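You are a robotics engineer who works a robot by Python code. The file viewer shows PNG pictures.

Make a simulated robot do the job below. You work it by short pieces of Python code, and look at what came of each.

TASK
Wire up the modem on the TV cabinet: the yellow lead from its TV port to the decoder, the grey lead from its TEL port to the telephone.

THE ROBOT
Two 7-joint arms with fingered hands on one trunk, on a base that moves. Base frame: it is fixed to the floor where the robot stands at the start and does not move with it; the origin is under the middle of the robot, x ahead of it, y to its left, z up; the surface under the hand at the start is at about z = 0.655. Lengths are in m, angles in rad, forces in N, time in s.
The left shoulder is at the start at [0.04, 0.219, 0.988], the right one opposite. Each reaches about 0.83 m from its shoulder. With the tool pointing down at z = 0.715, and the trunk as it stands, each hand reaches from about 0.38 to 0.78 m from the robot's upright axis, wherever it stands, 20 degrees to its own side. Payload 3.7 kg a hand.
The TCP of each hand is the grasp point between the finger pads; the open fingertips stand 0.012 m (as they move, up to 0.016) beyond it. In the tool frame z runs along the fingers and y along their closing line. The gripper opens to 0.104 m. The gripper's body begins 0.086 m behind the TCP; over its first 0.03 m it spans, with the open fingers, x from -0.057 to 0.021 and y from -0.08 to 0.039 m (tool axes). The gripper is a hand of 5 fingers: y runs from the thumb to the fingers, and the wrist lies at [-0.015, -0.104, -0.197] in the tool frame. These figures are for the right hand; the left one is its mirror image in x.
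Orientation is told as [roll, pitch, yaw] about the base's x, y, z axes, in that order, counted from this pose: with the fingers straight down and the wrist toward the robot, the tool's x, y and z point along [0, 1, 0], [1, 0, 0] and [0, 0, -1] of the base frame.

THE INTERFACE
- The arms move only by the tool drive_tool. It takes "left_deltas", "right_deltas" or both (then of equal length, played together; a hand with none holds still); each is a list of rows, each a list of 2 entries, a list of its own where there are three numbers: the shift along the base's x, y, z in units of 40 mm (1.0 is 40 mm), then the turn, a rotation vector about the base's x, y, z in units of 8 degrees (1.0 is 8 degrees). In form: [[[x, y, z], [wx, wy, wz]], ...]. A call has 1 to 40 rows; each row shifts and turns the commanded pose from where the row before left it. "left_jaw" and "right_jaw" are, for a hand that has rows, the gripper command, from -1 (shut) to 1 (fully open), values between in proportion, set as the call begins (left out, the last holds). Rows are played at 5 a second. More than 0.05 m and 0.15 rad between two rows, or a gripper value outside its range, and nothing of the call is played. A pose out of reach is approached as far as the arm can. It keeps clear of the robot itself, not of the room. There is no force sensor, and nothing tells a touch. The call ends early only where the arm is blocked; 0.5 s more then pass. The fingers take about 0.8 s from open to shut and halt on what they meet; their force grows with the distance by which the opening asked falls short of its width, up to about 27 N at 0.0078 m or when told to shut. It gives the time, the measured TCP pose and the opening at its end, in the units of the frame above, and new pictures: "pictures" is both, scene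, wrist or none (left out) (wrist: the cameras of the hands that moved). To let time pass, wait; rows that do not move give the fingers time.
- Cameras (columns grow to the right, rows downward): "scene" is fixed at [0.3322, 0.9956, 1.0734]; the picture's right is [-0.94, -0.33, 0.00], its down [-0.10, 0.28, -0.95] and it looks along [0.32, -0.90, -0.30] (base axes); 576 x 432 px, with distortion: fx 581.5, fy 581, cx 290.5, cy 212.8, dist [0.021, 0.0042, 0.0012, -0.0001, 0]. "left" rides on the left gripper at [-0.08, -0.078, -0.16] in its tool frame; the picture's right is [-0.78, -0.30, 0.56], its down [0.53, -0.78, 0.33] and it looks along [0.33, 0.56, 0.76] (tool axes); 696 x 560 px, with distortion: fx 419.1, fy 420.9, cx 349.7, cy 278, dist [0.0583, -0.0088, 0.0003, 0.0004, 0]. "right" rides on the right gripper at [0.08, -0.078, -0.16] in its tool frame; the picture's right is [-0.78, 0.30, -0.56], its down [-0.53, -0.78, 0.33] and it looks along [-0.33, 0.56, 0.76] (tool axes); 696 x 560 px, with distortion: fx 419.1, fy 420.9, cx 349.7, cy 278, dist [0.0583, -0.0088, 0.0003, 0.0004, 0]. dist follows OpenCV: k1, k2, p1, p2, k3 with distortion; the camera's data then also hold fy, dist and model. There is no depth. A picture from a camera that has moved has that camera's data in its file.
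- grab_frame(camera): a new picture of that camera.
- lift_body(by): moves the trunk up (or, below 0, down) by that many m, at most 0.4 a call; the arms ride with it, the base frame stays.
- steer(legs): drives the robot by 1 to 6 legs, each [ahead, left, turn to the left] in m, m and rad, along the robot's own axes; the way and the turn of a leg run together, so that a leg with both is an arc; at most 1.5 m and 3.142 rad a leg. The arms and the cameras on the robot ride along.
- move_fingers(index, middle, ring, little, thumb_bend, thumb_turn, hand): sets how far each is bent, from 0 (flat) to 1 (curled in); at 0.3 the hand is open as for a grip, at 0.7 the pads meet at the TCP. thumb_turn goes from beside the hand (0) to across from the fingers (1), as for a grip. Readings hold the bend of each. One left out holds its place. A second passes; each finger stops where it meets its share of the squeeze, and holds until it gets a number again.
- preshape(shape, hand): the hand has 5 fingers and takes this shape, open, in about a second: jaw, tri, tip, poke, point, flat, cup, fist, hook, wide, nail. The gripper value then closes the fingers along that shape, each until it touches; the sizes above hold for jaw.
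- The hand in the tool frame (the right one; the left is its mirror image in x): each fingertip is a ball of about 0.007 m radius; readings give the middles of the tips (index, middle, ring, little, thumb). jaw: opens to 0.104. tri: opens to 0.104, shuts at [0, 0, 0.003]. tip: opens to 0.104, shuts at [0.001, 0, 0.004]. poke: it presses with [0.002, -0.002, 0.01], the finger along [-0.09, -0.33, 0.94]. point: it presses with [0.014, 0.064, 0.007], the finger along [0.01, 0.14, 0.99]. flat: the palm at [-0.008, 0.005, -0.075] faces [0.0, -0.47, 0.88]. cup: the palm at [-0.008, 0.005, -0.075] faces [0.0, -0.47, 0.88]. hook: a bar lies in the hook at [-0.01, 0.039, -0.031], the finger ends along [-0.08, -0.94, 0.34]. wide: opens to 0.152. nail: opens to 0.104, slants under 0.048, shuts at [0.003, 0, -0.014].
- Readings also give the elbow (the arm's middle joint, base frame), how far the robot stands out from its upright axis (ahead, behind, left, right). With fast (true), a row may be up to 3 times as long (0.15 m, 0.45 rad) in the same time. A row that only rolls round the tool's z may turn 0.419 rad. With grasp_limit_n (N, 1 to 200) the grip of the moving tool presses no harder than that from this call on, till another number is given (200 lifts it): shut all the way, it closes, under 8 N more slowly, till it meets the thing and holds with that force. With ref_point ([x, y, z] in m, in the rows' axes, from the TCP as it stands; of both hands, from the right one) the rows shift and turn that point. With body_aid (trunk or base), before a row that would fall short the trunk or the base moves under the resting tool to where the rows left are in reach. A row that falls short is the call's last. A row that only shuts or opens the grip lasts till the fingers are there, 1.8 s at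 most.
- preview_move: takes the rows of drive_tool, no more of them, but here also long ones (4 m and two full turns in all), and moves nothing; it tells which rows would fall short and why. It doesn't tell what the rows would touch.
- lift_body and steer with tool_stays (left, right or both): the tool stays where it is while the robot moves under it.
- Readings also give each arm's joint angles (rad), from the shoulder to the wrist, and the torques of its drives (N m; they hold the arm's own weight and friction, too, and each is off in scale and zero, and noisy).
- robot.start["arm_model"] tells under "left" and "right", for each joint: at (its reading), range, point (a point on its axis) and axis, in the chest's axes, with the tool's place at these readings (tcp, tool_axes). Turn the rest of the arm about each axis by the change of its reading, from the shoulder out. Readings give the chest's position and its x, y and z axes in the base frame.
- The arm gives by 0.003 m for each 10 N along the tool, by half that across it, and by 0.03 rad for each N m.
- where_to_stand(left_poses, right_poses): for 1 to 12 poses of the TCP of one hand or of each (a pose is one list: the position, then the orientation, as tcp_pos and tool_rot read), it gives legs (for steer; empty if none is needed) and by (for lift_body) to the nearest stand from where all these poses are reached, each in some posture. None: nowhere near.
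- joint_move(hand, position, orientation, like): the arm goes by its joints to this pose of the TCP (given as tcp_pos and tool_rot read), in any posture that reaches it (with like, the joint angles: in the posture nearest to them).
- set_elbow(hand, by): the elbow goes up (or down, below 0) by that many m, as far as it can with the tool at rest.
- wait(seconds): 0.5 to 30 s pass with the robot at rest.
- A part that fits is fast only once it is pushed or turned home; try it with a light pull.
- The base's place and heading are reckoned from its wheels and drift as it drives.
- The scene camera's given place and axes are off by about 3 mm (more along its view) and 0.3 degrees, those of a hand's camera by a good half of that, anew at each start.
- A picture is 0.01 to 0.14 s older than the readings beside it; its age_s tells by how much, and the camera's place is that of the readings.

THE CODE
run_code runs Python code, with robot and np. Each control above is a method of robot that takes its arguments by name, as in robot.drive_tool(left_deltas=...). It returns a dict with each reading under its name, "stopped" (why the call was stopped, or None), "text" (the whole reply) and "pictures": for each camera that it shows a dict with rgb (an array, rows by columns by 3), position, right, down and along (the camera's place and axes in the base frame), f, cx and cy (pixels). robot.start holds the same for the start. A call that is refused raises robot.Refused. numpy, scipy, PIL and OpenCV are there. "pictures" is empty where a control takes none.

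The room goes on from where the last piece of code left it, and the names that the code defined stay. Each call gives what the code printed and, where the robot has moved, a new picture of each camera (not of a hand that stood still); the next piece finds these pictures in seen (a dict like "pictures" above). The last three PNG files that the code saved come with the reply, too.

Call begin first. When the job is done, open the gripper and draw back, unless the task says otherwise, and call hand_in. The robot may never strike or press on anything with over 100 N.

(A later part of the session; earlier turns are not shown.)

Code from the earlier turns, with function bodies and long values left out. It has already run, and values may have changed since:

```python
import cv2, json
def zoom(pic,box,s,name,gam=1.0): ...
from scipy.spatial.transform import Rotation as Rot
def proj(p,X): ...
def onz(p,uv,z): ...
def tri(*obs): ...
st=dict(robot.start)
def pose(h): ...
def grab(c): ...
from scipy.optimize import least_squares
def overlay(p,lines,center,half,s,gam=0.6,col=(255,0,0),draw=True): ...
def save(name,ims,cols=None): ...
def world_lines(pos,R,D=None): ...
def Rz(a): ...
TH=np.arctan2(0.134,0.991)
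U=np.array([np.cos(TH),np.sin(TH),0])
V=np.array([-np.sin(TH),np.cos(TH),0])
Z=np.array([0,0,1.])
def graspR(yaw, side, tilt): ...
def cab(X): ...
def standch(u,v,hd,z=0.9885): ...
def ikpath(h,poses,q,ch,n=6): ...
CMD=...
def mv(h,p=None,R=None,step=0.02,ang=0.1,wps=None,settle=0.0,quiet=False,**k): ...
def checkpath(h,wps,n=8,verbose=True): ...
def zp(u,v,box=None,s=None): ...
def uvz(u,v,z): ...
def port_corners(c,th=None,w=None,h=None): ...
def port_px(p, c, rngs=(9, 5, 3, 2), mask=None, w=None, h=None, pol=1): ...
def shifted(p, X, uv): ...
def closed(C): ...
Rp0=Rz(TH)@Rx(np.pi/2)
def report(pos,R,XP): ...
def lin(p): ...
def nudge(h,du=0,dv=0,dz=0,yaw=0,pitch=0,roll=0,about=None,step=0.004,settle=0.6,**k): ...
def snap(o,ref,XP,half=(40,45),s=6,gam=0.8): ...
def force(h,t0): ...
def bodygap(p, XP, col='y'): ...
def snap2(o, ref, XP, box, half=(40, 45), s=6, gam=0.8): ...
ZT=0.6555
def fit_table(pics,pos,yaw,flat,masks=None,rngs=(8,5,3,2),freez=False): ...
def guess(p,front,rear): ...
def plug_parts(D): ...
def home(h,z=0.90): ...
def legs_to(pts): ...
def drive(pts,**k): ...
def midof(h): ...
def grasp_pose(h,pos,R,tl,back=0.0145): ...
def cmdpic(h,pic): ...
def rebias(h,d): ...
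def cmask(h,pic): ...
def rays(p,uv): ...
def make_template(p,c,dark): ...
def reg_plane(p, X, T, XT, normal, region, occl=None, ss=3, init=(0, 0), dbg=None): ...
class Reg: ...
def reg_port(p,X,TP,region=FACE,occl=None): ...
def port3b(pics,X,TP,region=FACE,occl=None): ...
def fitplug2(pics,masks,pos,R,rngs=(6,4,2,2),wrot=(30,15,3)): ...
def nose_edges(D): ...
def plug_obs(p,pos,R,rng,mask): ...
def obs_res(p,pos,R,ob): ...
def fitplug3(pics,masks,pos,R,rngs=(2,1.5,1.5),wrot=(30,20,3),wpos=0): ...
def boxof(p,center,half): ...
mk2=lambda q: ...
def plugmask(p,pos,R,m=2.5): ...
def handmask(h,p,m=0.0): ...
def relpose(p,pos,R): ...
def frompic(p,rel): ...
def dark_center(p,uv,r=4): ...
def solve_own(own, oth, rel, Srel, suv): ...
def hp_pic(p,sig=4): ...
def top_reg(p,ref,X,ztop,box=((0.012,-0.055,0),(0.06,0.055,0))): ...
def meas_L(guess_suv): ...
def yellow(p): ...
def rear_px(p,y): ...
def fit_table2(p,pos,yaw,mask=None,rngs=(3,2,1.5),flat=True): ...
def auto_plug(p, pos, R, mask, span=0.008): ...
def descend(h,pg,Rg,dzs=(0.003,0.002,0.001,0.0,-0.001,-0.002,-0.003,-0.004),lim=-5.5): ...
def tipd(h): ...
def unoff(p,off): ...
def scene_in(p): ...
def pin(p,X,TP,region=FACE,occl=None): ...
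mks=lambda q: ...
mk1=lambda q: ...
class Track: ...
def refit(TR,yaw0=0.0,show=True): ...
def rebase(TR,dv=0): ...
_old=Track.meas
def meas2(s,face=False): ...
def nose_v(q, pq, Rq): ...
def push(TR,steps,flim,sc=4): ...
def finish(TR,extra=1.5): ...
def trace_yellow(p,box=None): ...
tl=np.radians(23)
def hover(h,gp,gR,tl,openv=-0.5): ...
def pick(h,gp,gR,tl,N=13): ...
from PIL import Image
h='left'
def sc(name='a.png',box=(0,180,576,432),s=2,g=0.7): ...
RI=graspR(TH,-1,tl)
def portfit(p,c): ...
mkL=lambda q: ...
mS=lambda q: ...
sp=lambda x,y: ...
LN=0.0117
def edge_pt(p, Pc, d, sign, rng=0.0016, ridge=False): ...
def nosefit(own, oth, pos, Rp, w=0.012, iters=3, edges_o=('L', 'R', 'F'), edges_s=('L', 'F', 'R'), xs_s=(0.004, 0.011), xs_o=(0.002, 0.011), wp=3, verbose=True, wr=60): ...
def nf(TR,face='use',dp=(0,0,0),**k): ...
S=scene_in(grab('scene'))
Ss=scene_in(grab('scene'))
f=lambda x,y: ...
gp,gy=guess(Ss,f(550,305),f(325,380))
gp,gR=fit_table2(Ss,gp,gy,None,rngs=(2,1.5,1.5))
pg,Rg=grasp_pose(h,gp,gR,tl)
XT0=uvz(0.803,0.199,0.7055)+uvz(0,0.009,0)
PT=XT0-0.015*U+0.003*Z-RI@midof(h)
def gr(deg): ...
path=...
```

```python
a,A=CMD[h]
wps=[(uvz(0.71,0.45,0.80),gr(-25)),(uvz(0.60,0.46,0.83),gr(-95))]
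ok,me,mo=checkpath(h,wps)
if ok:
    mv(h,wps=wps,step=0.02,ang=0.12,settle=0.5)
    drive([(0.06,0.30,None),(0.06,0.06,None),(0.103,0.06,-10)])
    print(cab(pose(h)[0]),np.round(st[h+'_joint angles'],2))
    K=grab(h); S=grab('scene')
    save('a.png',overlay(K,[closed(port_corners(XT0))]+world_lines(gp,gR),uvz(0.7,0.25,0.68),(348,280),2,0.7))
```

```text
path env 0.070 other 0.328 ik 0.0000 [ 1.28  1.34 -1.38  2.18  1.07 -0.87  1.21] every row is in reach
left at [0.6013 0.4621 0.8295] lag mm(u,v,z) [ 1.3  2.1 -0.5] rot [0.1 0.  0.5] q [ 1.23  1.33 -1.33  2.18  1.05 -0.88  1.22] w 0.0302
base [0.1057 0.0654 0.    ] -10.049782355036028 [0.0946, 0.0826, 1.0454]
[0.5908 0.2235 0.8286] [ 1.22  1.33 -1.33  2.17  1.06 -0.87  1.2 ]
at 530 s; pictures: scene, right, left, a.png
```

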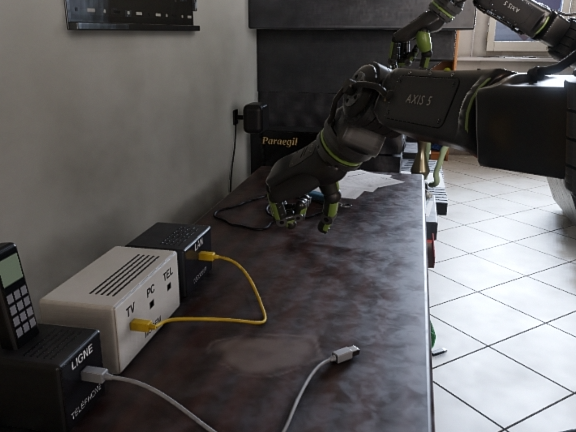

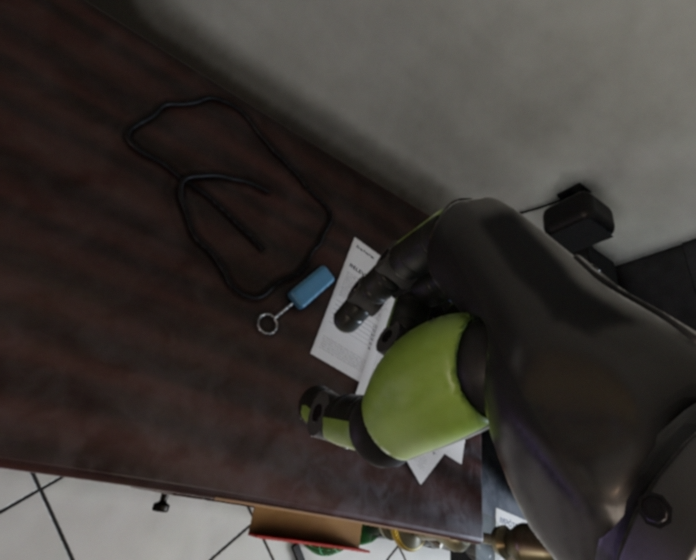

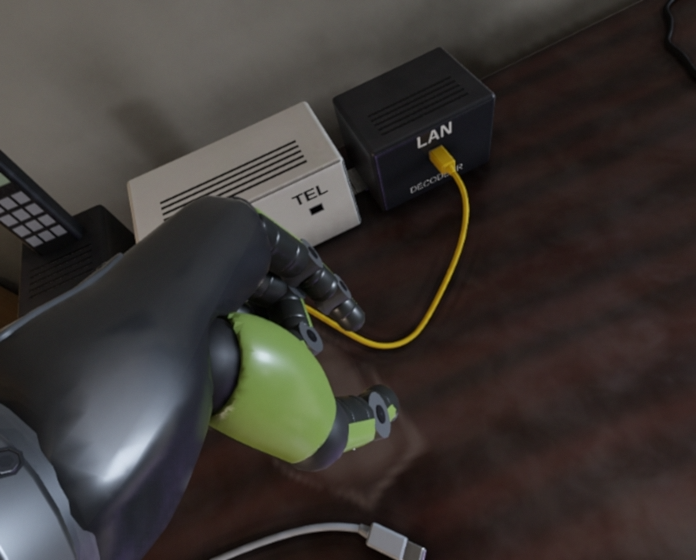

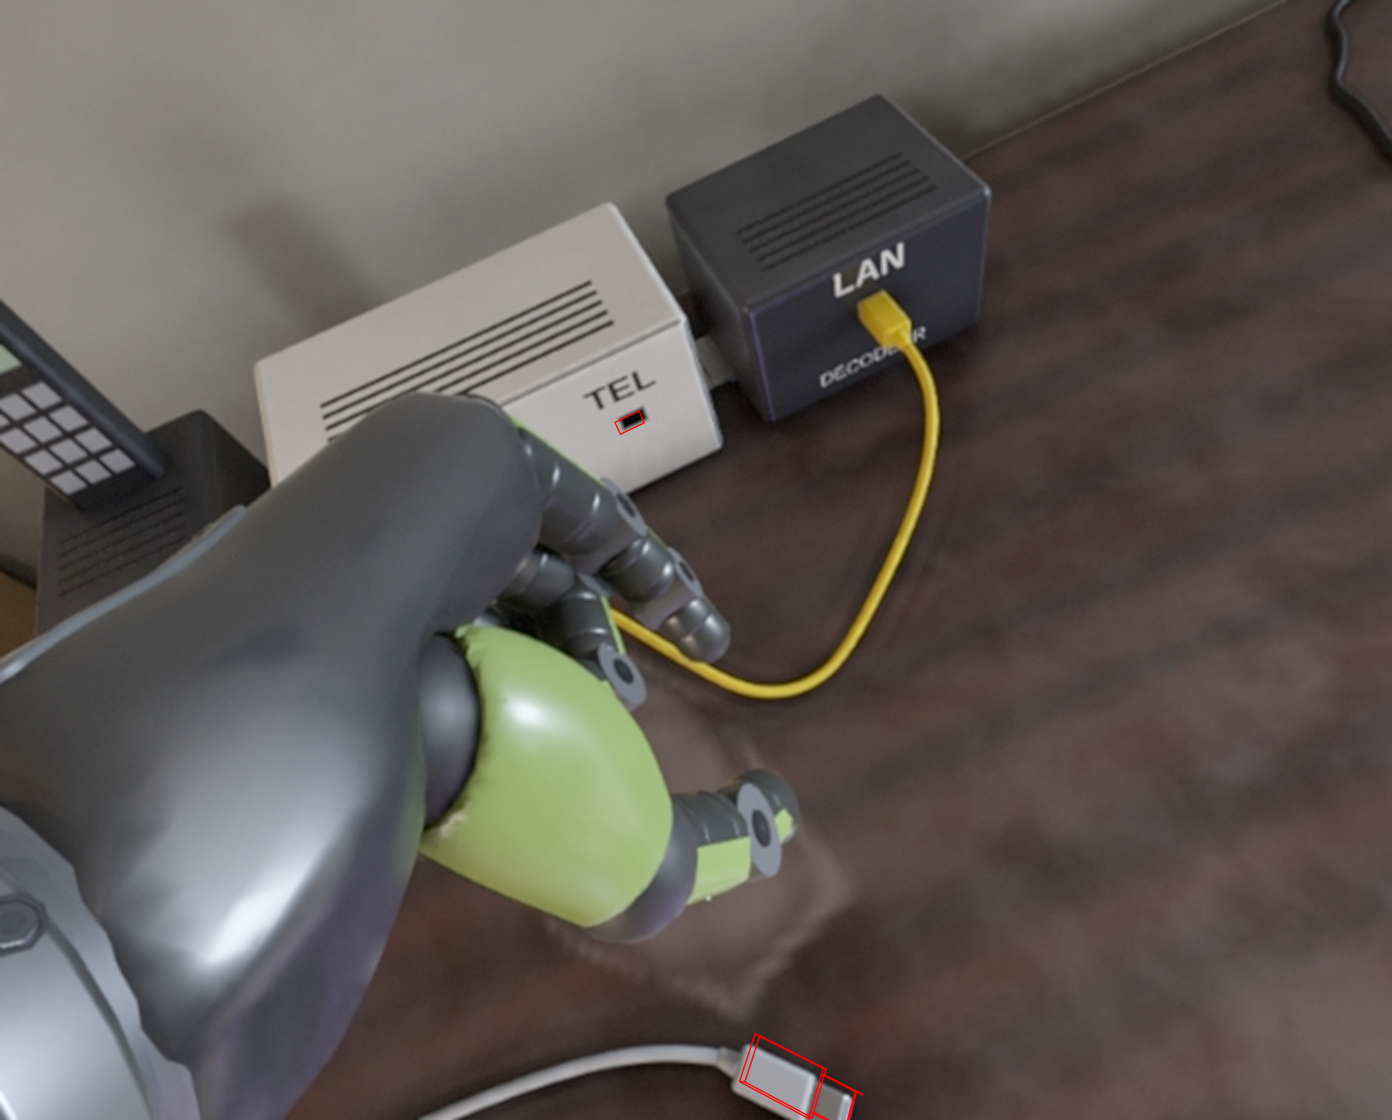

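```python
gp=gp+uvz(-0.003,0.003,0)
gp,gR,k1=hover(h,gp,gR,tl)
```

```text
path env 0.023 other 0.328 ik 0.0000 [ 0.94  1.32 -1.43  1.8   2.   -0.61 -0.44] every row is in reach
left at [0.5337 0.2644 0.767 ] lag mm(u,v,z) [-0.3 -1.9  0.5] rot [ 0.1 -0.1 -0. ] q [ 1.08  1.42 -1.35  1.94  1.96 -0.77 -0.26] w 0.0268
left at [0.536  0.2633 0.6916] lag mm(u,v,z) [ 2.  -3.   0.1] rot [ 0.1 -0.1 -0. ] q [ 0.93  1.33 -1.4   1.82  1.98 -0.63 -0.41] w 0.0268
n 42 med 0.24 [0.5233 0.2532 0.661 ] heading -134.4
at 536 s; pictures: scene, left, a.png
```

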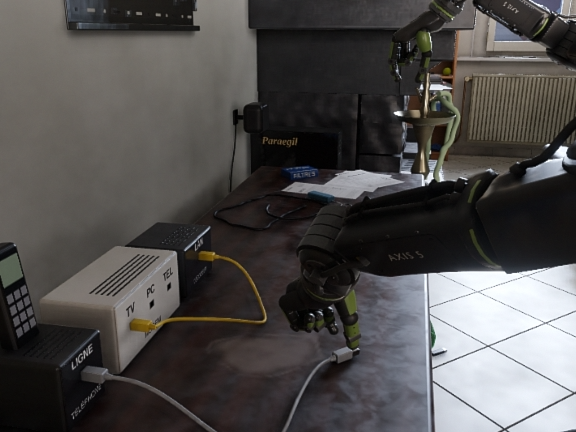

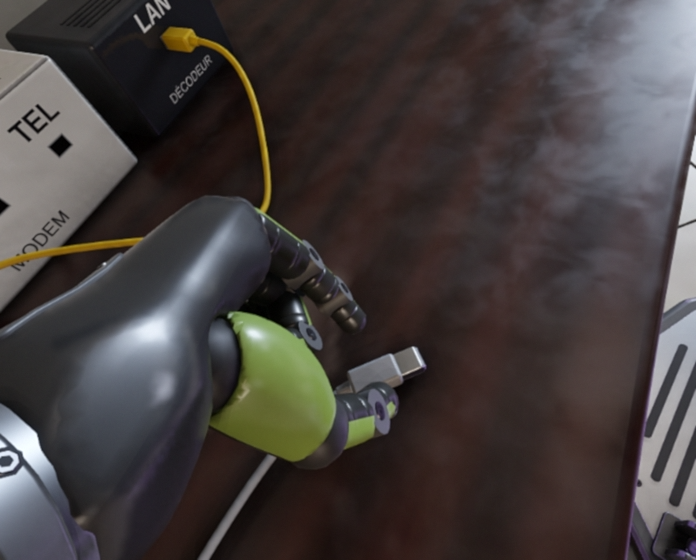

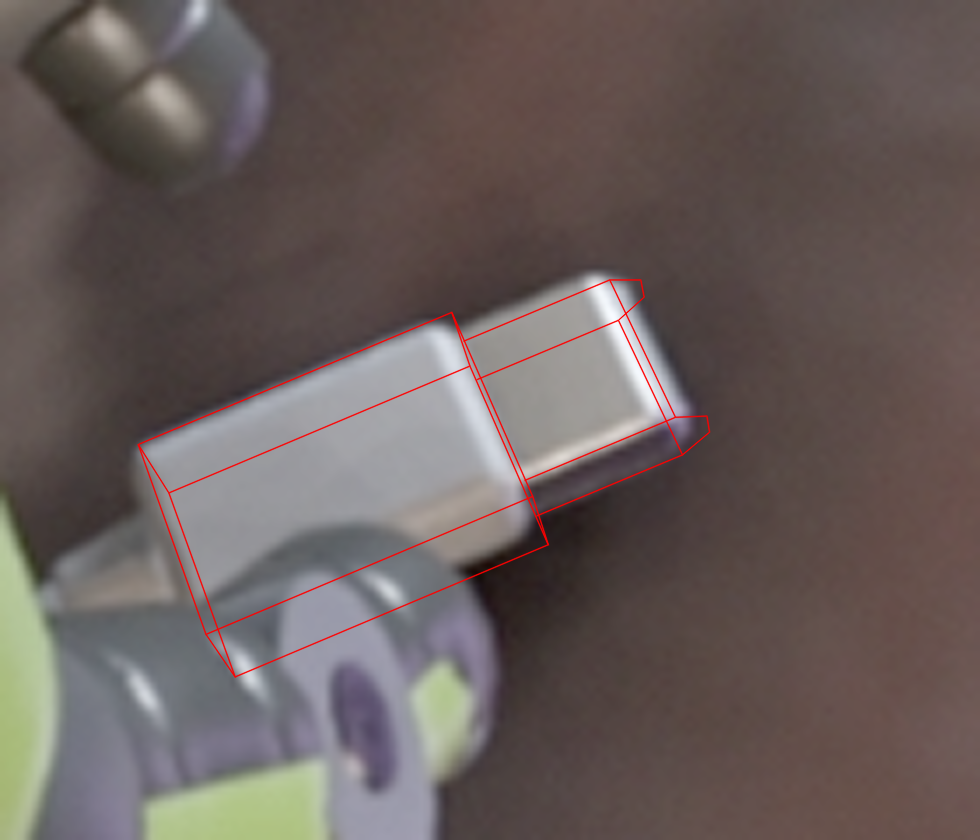

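```python
gp=gp-0.0005*gR[:,0]
pick(h,gp,gR,tl,N=13)
```

```text
left at [0.5361 0.2655 0.6747] lag mm(u,v,z) [0.3 0.3 0.2] rot [ 0.1 -0.2 -0. ] q [ 0.92  1.31 -1.44  1.79  1.98 -0.57 -0.42] w 0.0268
  dz 0.003 F [-0.1  0.1  0.1] z 0.6692 [0.666  0.6664]
  dz 0.002 F [-0.   0.  -0.2] z 0.6702 [0.667  0.6674]
  dz 0.001 F [-0.3  0.6  0.6] z 0.6674 [0.6642 0.6646]
  dz 0.0 F [ 0.2 -1.9 -4.8] z 0.6673 [0.6641 0.6645]
(np.float64(24.3), array([-0.0014,  0.0097,  0.0043]), array([-0.0015, -0.0146,  0.0031])) [ 0.2 -0.4 -3.2]
left at [0.5358 0.2662 0.6783] lag mm(u,v,z) [ 0.   1.  -0.2] rot [ 0.1 -0.2  0. ] q [ 0.92  1.32 -1.43  1.8   1.98 -0.58 -0.42] w 0.0068
(np.float64(24.8), array([-0.0016,  0.0102,  0.0045]), array([-0.0015, -0.0146,  0.0031]))
(np.float64(24.8), array([-0.0016,  0.0102,  0.0045]), array([-0.0015, -0.0146,  0.0031]))
at 549 s; pictures: scene, left, a.png
```

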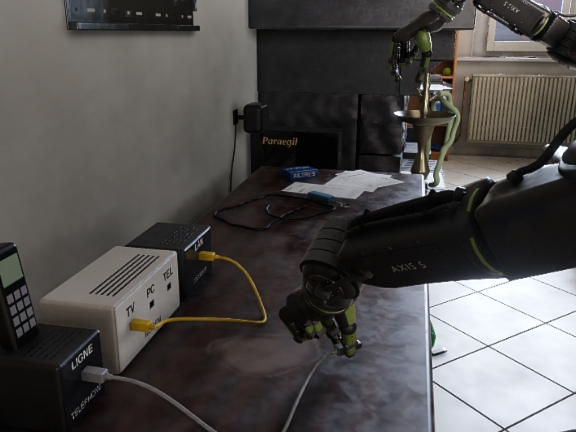

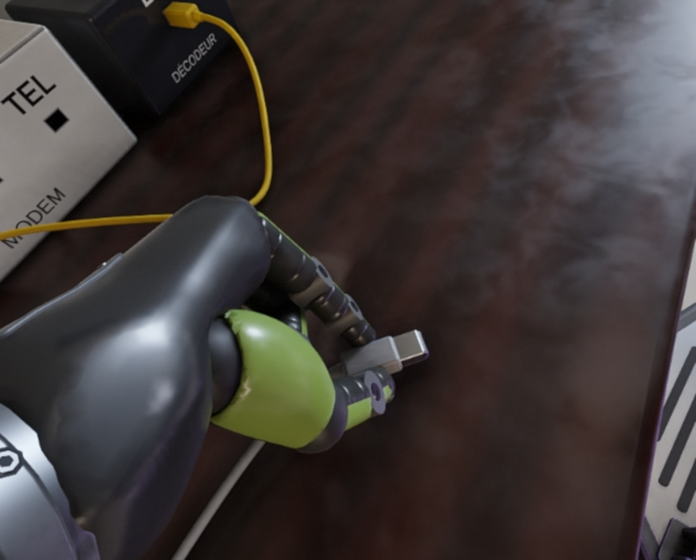

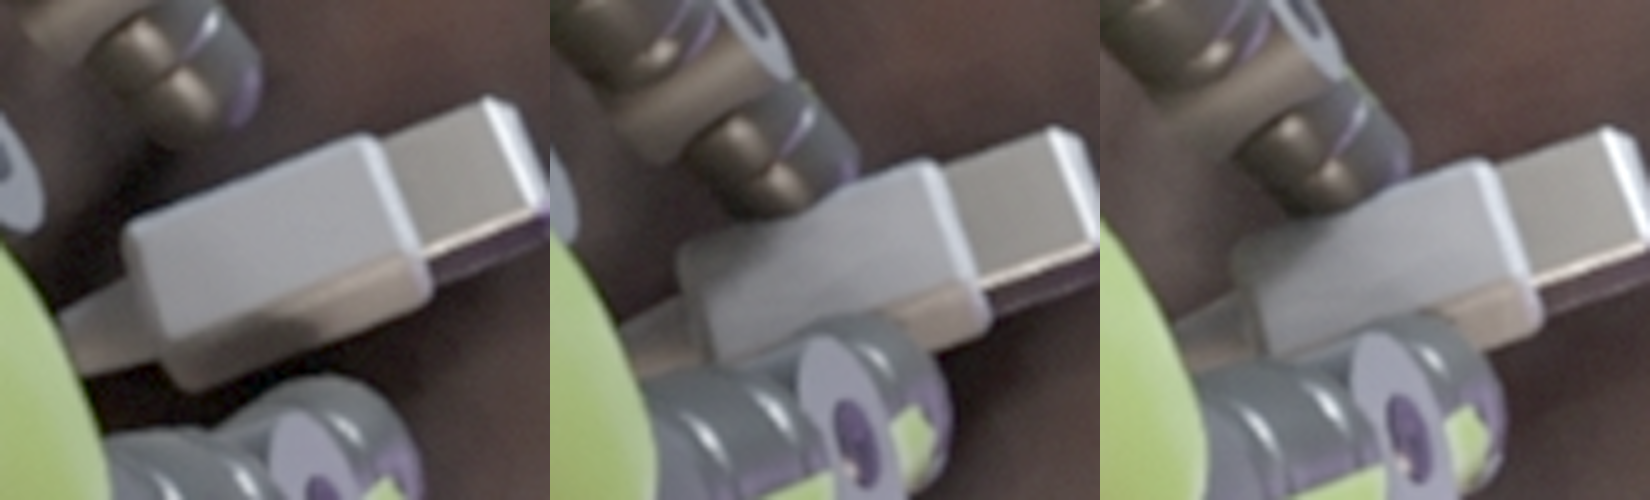

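```python
a,A=CMD[h]
XT0=uvz(0.803,0.2065,0.7055); PT=XT0-0.015*U+0.003*Z-RI@midof(h)
w=[(a+0.045*Z+0.01*U,A),(uvz(0.585,0.25,0.75),gr(-90)),(uvz(0.65,0.225,0.76),gr(-45)),(PT-0.07*U+0.025*Z,gr(-8))]
ok,me,mo=checkpath(h,w)
if ok:
    mv(h,wps=w[:3],step=0.012,ang=0.07,settle=0.5); print(tipd(h)); S1=grab('scene')
    mv(h,wps=w[3:],step=0.012,ang=0.07,settle=0.6); print(tipd(h)); S2=grab('scene')
    zoom(S1,(0,150,576,432),2,'a.png',0.7); zoom(S2,(0,150,576,432),2,'b.png',0.7)
```

```text
path env 0.015 other 0.328 ik 0.0000 [ 1.05  0.49 -1.21  1.47  0.41 -1.91  2.49] every row is in reach
left at [0.6489 0.2255 0.7583] lag mm(u,v,z) [-1.1  0.5 -1.7] rot [ 0.2 -0.3 -0.2] q [ 1.07  0.95 -1.32  2.06  0.49 -1.54  2.18] w 0.0072
(np.float64(24.8), array([-0.0016,  0.0102,  0.0045]), array([-0.0015, -0.0146,  0.0031]))
left at [0.7156 0.2076 0.7361] lag mm(u,v,z) [-0.6  0.6 -0.6] rot [ 0.1 -0.1 -0. ] q [ 1.1   0.51 -1.27  1.5   0.47 -1.9   2.53] w 0.0065
(np.float64(24.8), array([-0.0016,  0.0102,  0.0045]), array([-0.0015, -0.0146,  0.0031]))
at 559 s; pictures: scene, left, a.png, b.png
```

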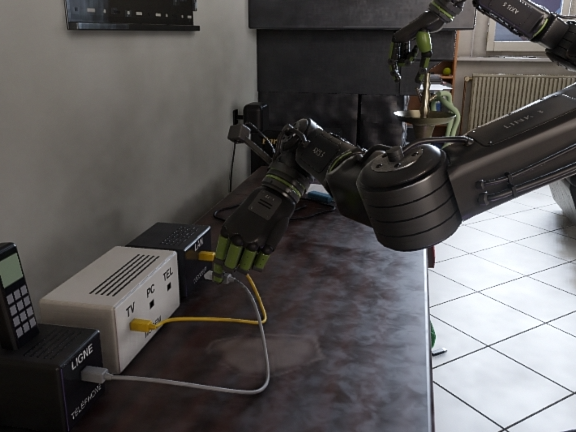

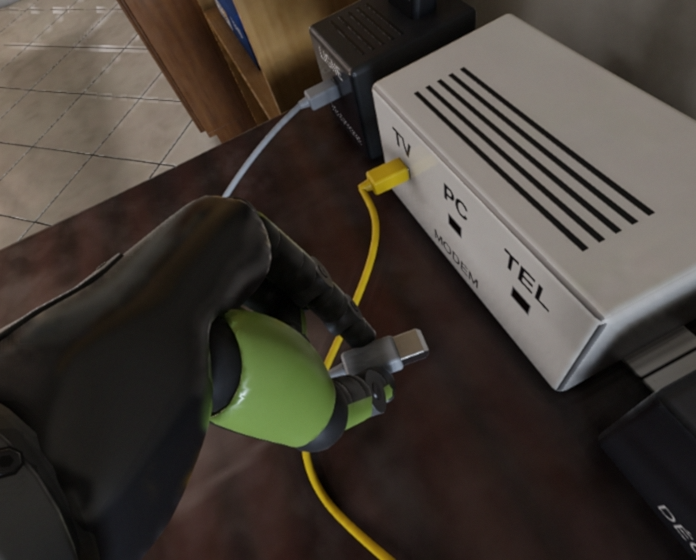

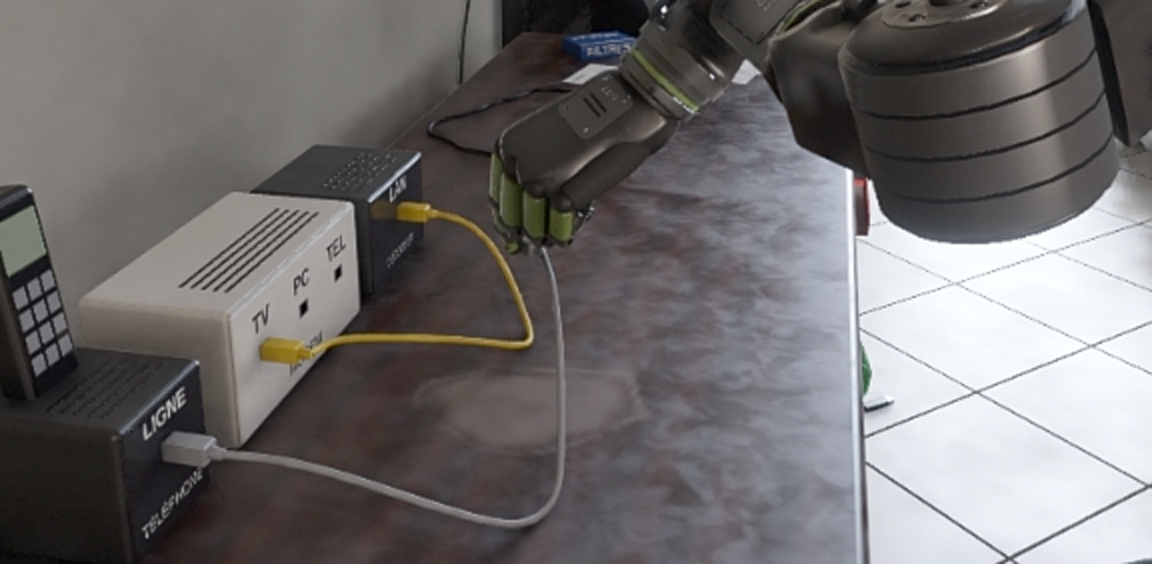

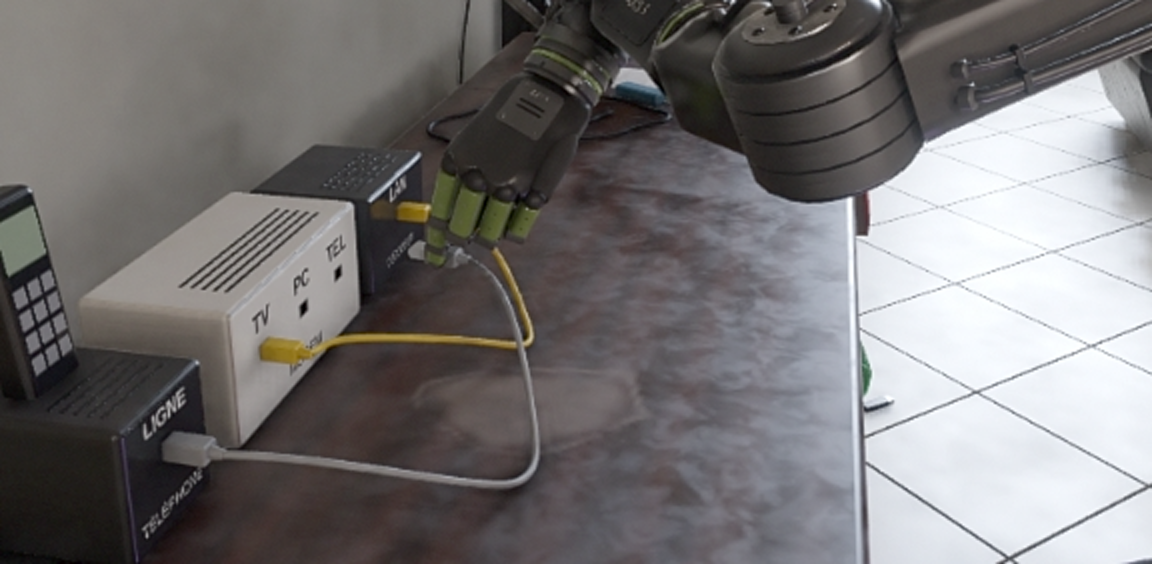

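```python
w=[(PT-0.045*U+0.001*Z,graspR(TH+np.radians(1),-1,tl-np.radians(1.5)))]
ok,me,mo=checkpath(h,w+[(PT,w[0][1])])
mv(h,wps=w,step=0.006,ang=0.04,settle=0.8); print(tipd(h))
K=grab(h); S=scene_in(grab('scene'))
a=overlay(K,[closed(port_corners(XT0))],XT0-0.025*U,(70,50),7,0.6); bK=(overlay.box,overlay.s)
b=overlay(S,[closed(port_corners(XT0))],XT0-0.03*U,(42,30),12,0.6); bS=(overlay.box,overlay.s)
save('a.png',a); save('b.png',b); print(bK,bS)
```

```text
path env 0.003 other 0.328 ik 0.0000 [ 1.18  0.26 -1.26  0.87  0.46 -1.71  2.45] every row is in reach
left at [0.739  0.2111 0.7122] lag mm(u,v,z) [-2.1  4.1 -0.5] rot [ 0.1 -0.2 -0. ] q [ 1.11  0.39 -1.27  1.21  0.47 -1.86  2.57] w 0.0065
(np.float64(24.6), array([-0.0016,  0.0102,  0.0045]), array([-0.0018, -0.0144,  0.0032]))
((372, 291), 7) ((144, 261), 12)
at 562 s; pictures: scene, left, a.png, b.png
```

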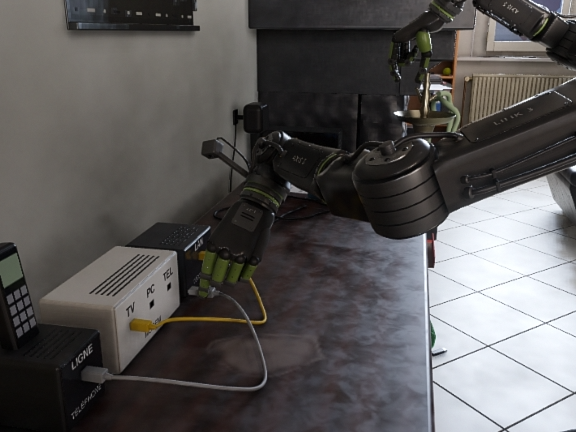

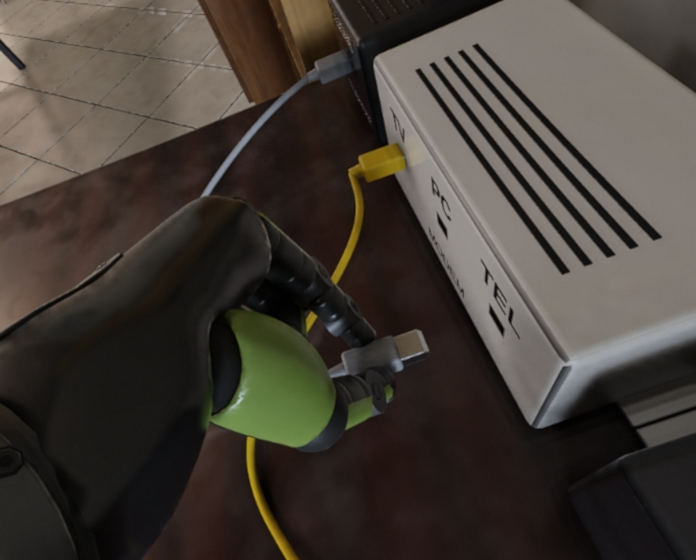

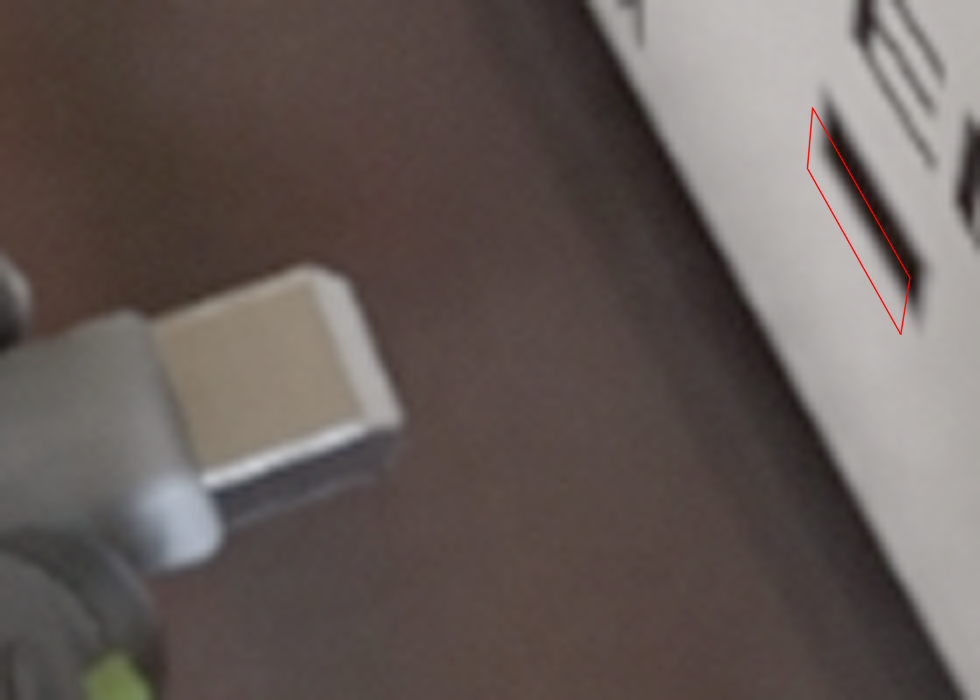

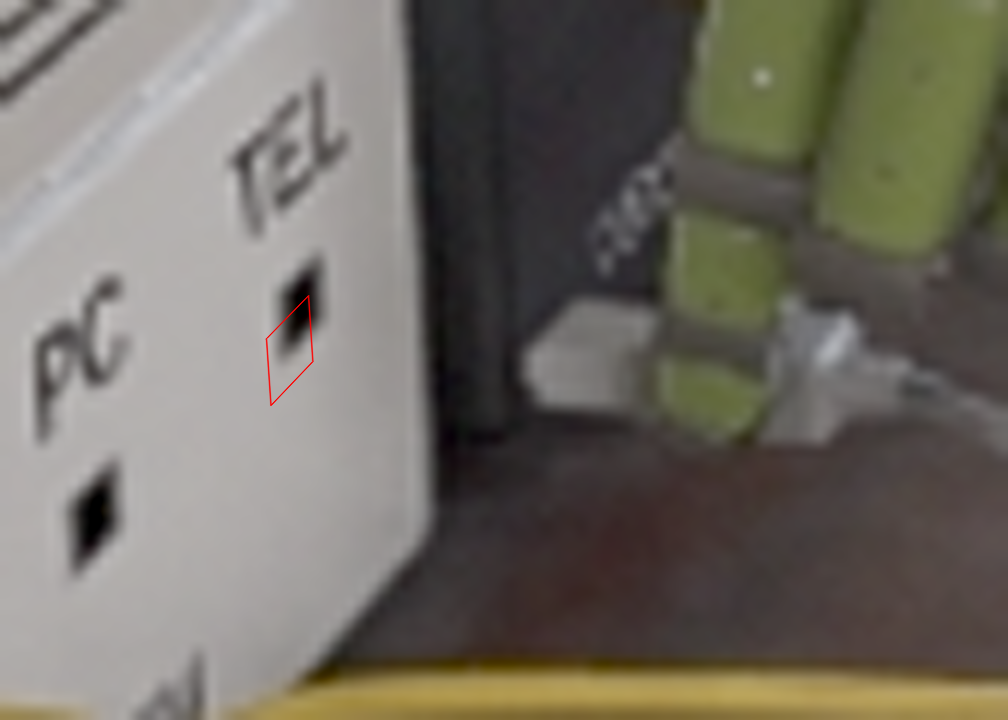

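```python
cK=onz(K,zp(874,210,*bK),0.7055); uvK,sz=port_px(K,cK,rngs=(3,2,1.5)); X=onz(K,uvK,0.7055); print('X',cab(X),sz*1000)
q1=K; TE=(K,X)
q2=shifted(S,X,zp(302,305,*bS)); uvS,sz=port_px(q2,X,rngs=(2,1.5,1.5)); q2=shifted(q2,X,uvS); print(sz*1000,cab(q2['position']-S['position'])*1000)
Xpc=X+0.06*V; print('PC check scene',proj(q2,Xpc)[0]-port_px(q2,Xpc,rngs=(2,1.5))[0],'hand',proj(q1,Xpc)[0]-port_px(q1,Xpc,rngs=(3,2,1.5))[0])
def nosefit2(own,oth,pos,Rp,eo,es,w=0.0124,hh=0.0084,iters=3,wp=30,wr=60,verbose=True):
    A=Rp@(Rz(TH).T@Rp0).T; x=np.r_[pos,0,0,0]
    E=dict(L=([.002,w/2,.004],[.0105,w/2,.004],[0,1,0]),R=([.002,-w/2,.004],[.0105,-w/2,.004],[0,-1,0]),
           F=([LN,-w*.38,.004],[LN,w*.38,.004],[1,0,0]),T=([.0141,-w*.38,.0017],[.0141,w*.38,.0017],[1,0,0]),
           sR=([.006,-0.006,hh/2],[.011,-0.006,hh/2],[0,0,1]),sLB=([.003,0.006,-hh/2],[.011,0.006,-hh/2],[0,0,-1]),
           sT=([.0141,.006,-.001],[.0141,.006,.001],[1,0,0]),sL=([.004,w/2,.004],[.011,w/2,.004],[0,1,0]))
    def seg(e,x):
        R=Rot.from_rotvec(x[3:]).as_matrix()@A; a,b,d=E[e]; return x[:3]+R@a,x[:3]+R@b,R@np.array(d,float)
    for it in range(iters):
        obs=[]
        for p,ee in((own,eo),(oth,es)):
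            for e in ee:
                a,b,d=seg(e,x)
                for t in np.linspace(0,1,7): obs.append((p,e,edge_pt(p,a+(b-a)*t,d,1,(0.002 if it==0 else 0.0012)*(1.4 if p is oth else 1))[0]))
        def res(x):
            r=[]
            for p,e,uv in obs:
                a,b,d=seg(e,x); a2,b2=proj(p,np.array([a,b])); n=np.array([a2[1]-b2[1],b2[0]-a2[0]]); n/=np.linalg.norm(n); n*=np.sign(n@(proj(p,a+0.001*d)[0]-a2)); r.append(n@(uv-a2))
            er=cab(Rot.from_matrix(Rot.from_rotvec(x[3:]).as_matrix()@A@Rz(TH).T).as_rotvec())
            return np.r_[r,er[0]*wr,er[1]*wp]
        s=least_squares(res,x,loss='soft_l1',f_scale=0.3,x_scale=0.001); x=s.x
    if verbose: print('edge res px',np.round(s.fun[:-2].reshape(-1,7).mean(1),2))
    return x[:3],Rot.from_rotvec(x[3:]).as_matrix()@Rp
tipK=(zp(312,268,*bK)+zp(366,425,*bK))/2; rootK=(zp(150,322,*bK)+zp(205,480,*bK))/2
T,res=tri((q1,tipK),(q2,zp(562,325,*bS))); print(cab(T-X)*1000,res*1000)
rt=onz(q1,rootK,T[2]); yw=np.arctan2(*(T-rt)[[1,0]]); print('len',np.linalg.norm(T-rt),'yaw',np.degrees(yw-TH))
pos,Rp=nosefit2(q1,q2,rt-0.004*Z,Rz(yw-TH)@Rp0,('L','R','T'),('sR','sLB'),wp=50); tip=report(pos,Rp,X)
ln=world_lines(pos,Rp)+[closed(port_corners(X))]
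a=overlay(q1,ln,pos+0.012*U,(80,50),7,0.6); b=overlay(q2,ln,X-0.04*U,(36,18),18,0.6)
save('a.png',a); save('b.png',b)
```

```text
X [0.8043 0.2071 0.7055] [13.5616  8.3876]
[13.348  9.138] [ 1.9509  3.1937 -4.7242]
PC check scene [-0.0454  0.1868] hand [1.1622 1.2799]
[-35.6274   2.9495   2.0806] [0.023 0.023]
len 0.011296233453546025 yaw -2.103054682018562
edge res px [0.07 0.07 0.   0.04 0.06]
tip-port mm (u,v,z) [-33.61   2.71  -1.55] roll,pitch,yaw deg [ 0.1 -0.  -1.2]
at 562 s; pictures: a.png, b.png
```

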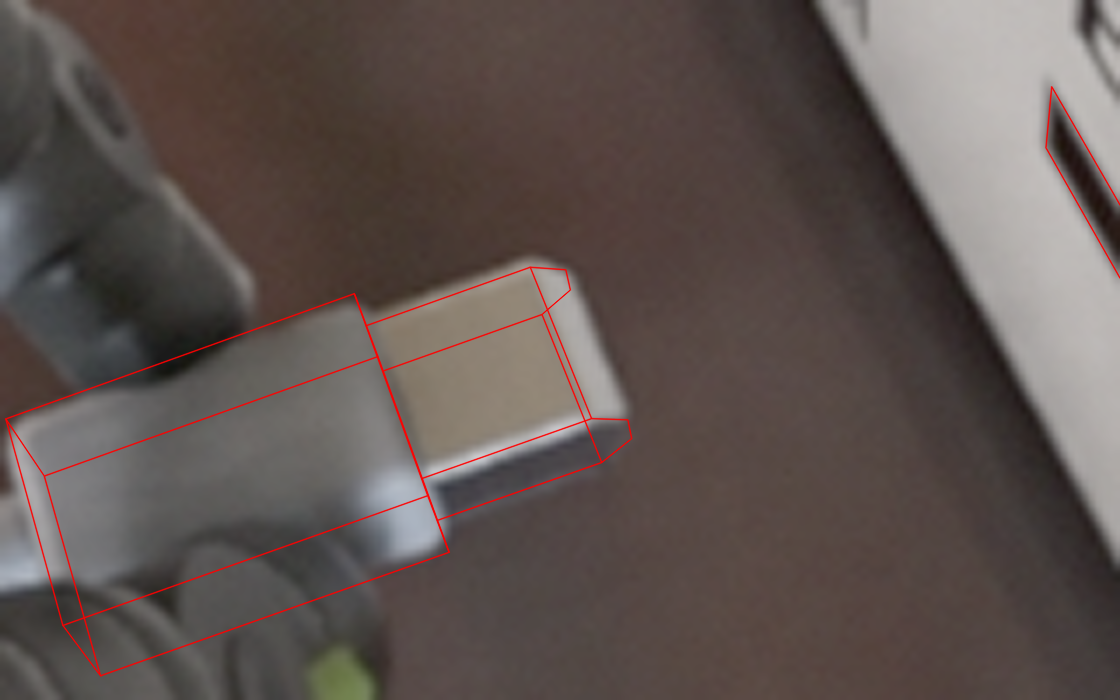

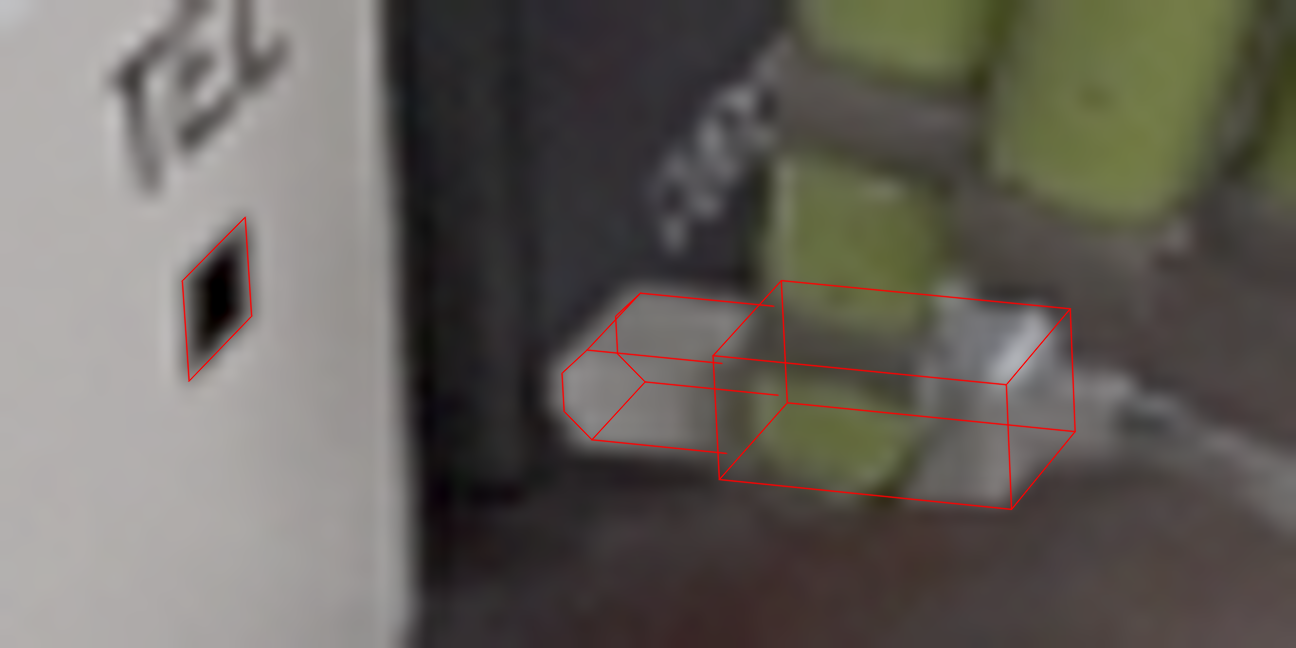

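```python
zt=0.043; tb=((0.010,-0.028,0),(0.075,0.05,0))
nb=proj(q1,pos+0.007*U+0.004*Z)[0]; nosebox=(int(nb[0]-11),int(nb[1]-11),int(nb[0]+12),int(nb[1]+16))
handbox=(201,258,232,298); stillbox=(143,268,168,296)
im=cv2.resize(q2['rgb'][230:340,100:270],None,fx=6,fy=6,interpolation=cv2.INTER_CUBIC).copy(); im=((im/255.)**0.6*255).astype(np.uint8)
for bx in(handbox,stillbox): cv2.rectangle(im,((bx[0]-100)*6,(bx[1]-230)*6),((bx[2]-100)*6,(bx[3]-230)*6),(255,0,0),1)
# the slots' ends, carried from the hand picture to the scene at the assumed height
for px in((565,273),(659,238),(418,71),(475,45)):
    P=onz(q1,px,X[2]+zt); uv=proj(q2,P)[0]; print((cab(P-X)*1000).round(1)); cv2.circle(im,(int((uv[0]+.5-100)*6),int((uv[1]+.5-230)*6)),3,(0,255,0),-1)
Image.fromarray(im).save('b.png')
TR=Track(h,q1,'scene',q2,X,pos,Rp,zt,tb,handbox,stillbox,nosebox,TE)
nudge(h,17,-1.5,1.3,yaw=0.7,about=tip)
def nf2(TR,face='use',eo=('L','R','T'),es=('sR','sLB')):
    e=_old(TR,face,inhand=False); q,oth,pq,Rq=TR.last
    p_,R_=nosefit2(q,oth,pq,Rq,eo,es,wp=50); print('  NOSE',end=' '); tip=report(p_,R_,TR.X)
    TR.last=(q,oth,p_,R_); return tip
tip=nf2(TR,'use'); save('a.png',TR.ims(9)); print(tipd(h))
```

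```text
[18.3 -9.7 43. ]
[51.9 -9.5 43. ]
[ 17.9 131.8  43. ]
[ 51.  133.3  43. ]
left at [0.7563 0.2067 0.7138] lag mm(u,v,z) [-1.9  1.6 -0.2] rot [ 0.1 -0.  -0.2] q [ 1.14  0.34 -1.26  1.09  0.47 -1.82  2.53] w 0.0065
top match 0.82
face-top mm [-0.14 -0.3  -0.14] 0.95
still [0. 0.] hand match 0.94 slide -0.5 res [-0.1 -0. ] in-hand px [0. 0.] | tip-port mm (u,v,z) [-16.12   0.58   1.3 ] roll,pitch,yaw deg [ 0.1  0.2 -0.7]
edge res px [0.07 0.06 0.   0.07 0.08]
  NOSE tip-port mm (u,v,z) [-16.09   0.33   1.23] roll,pitch,yaw deg [ 0.  -0.  -1.6]
(np.float64(24.6), array([-0.0016,  0.0102,  0.0045]), array([-0.0018, -0.0144,  0.0032]))
at 563 s; pictures: scene, left, b.png, a.png
```

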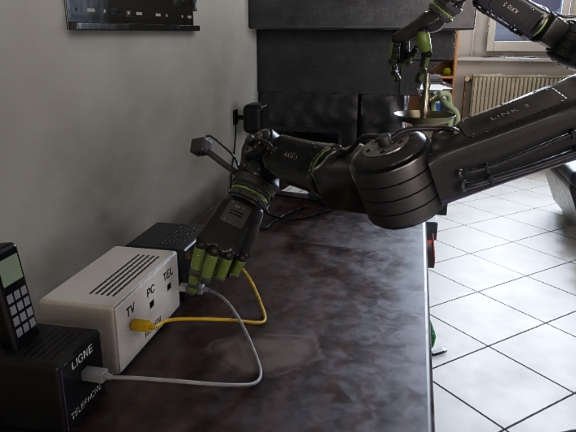

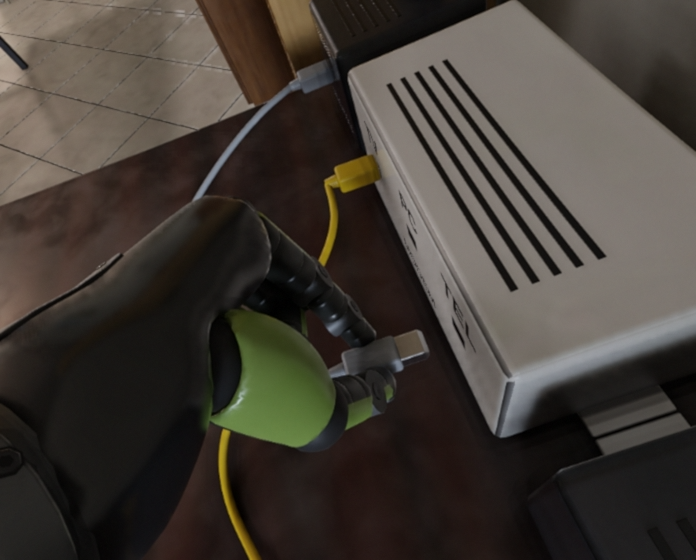

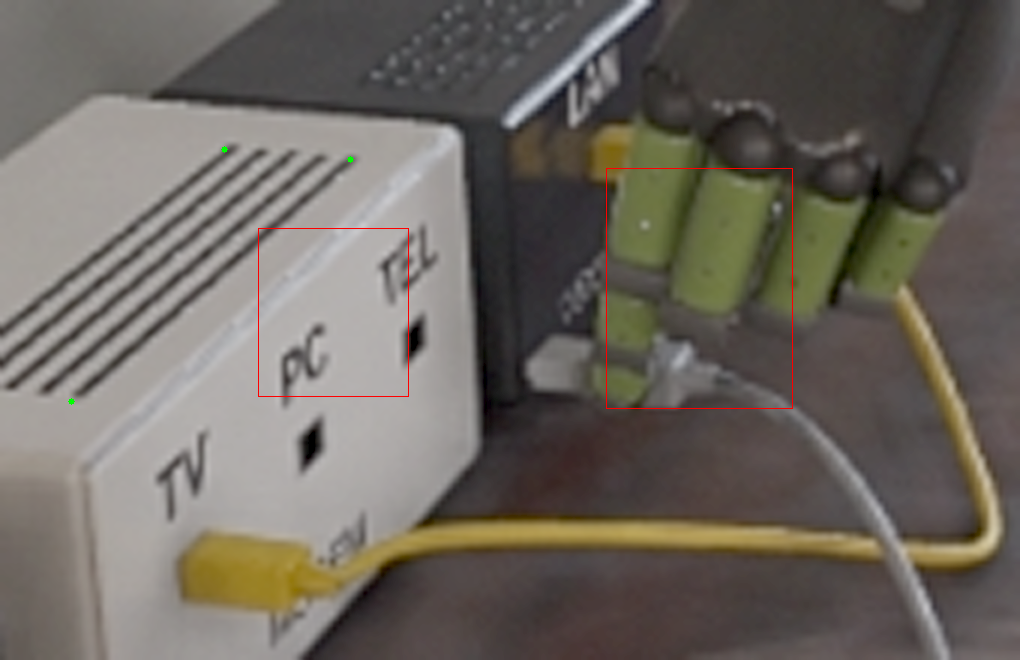

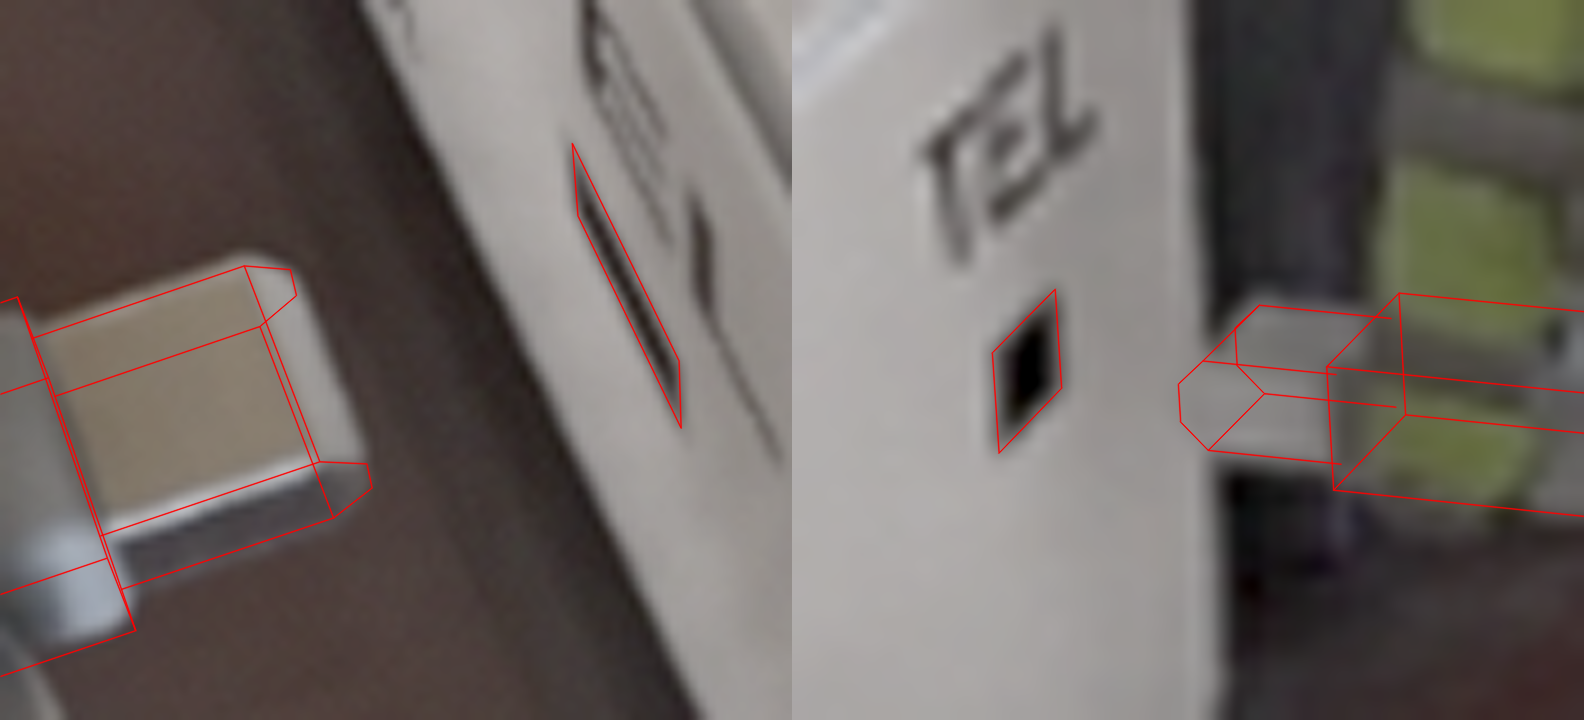

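```python
q,oth,p_,R_=TR.last
handbox=(189,256,219,294); stillbox=(135,278,160,312); tb=((0.012,-0.022,0),(0.06,0.04,0))
TR=Track(h,q,'scene',oth,X,p_,R_,zt,tb,handbox,stillbox,nosebox,TE)
nudge(h,11,-0.2,-0.9,yaw=1.2,about=tip)
def nf3(TR,face=False):
    # height from the tracked hand; side and yaw from the nose's edges in the hand's own picture
    e=_old(TR,face,inhand=False); q,oth,pq,Rq=TR.last
    yw=np.arctan2(Rq[1,0],Rq[0,0]); w=0.0124
    for it in range(2):
        x_=Rz(yw)[:,0]; y_=Rz(yw)[:,1]; xs=np.linspace(0.002,0.0095,8); m=[]
        for x in xs:
            pts=[onz(q,edge_pt(q,pq+x*x_+s_*w/2*y_+0.004*Z,s_*y_,1,0.0016)[0],pq[2]+0.004) for s_ in(1,-1)]
            m.append([(pp-pq)@y_ for pp in pts])
        m=np.array(m); k,b=np.polyfit(xs,m.mean(1),1); pq=pq+b*y_; yw+=k
    Rq=Rz(yw-np.arctan2(Rq[1,0],Rq[0,0]))@Rq; print('  width',round((m[:,0]-m[:,1]).mean()*1000,2),end=' '); tip=report(pq,Rq,TR.X); TR.last=(q,oth,pq,Rq); return tip
tip=nf3(TR,True); save('a.png',TR.ims(9)); print(tipd(h))
```

```text
left at [0.768  0.2055 0.713 ] lag mm(u,v,z) [-1.2  1.3 -0.1] rot [-0.2 -0.1  0.1] q [ 1.15  0.3  -1.25  0.99  0.46 -1.79  2.52] w 0.0065
top match 0.998
face-top mm [-0.22  0.66  0.25] 0.87
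still [-0.  0.] hand match 0.96 slide -0.1 res [-0.4 -0.2] in-hand px [0. 0.] | tip-port mm (u,v,z) [-4.28 -0.76 -0.06] roll,pitch,yaw deg [-0.3  0.  -0.1]
  width 12.41 tip-port mm (u,v,z) [-4.28 -0.89 -0.06] roll,pitch,yaw deg [-0.3  0.  -0.4]
(np.float64(24.6), array([-0.0016,  0.0102,  0.0045]), array([-0.0018, -0.0144,  0.0032]))
at 565 s; pictures: scene, left, a.png
```

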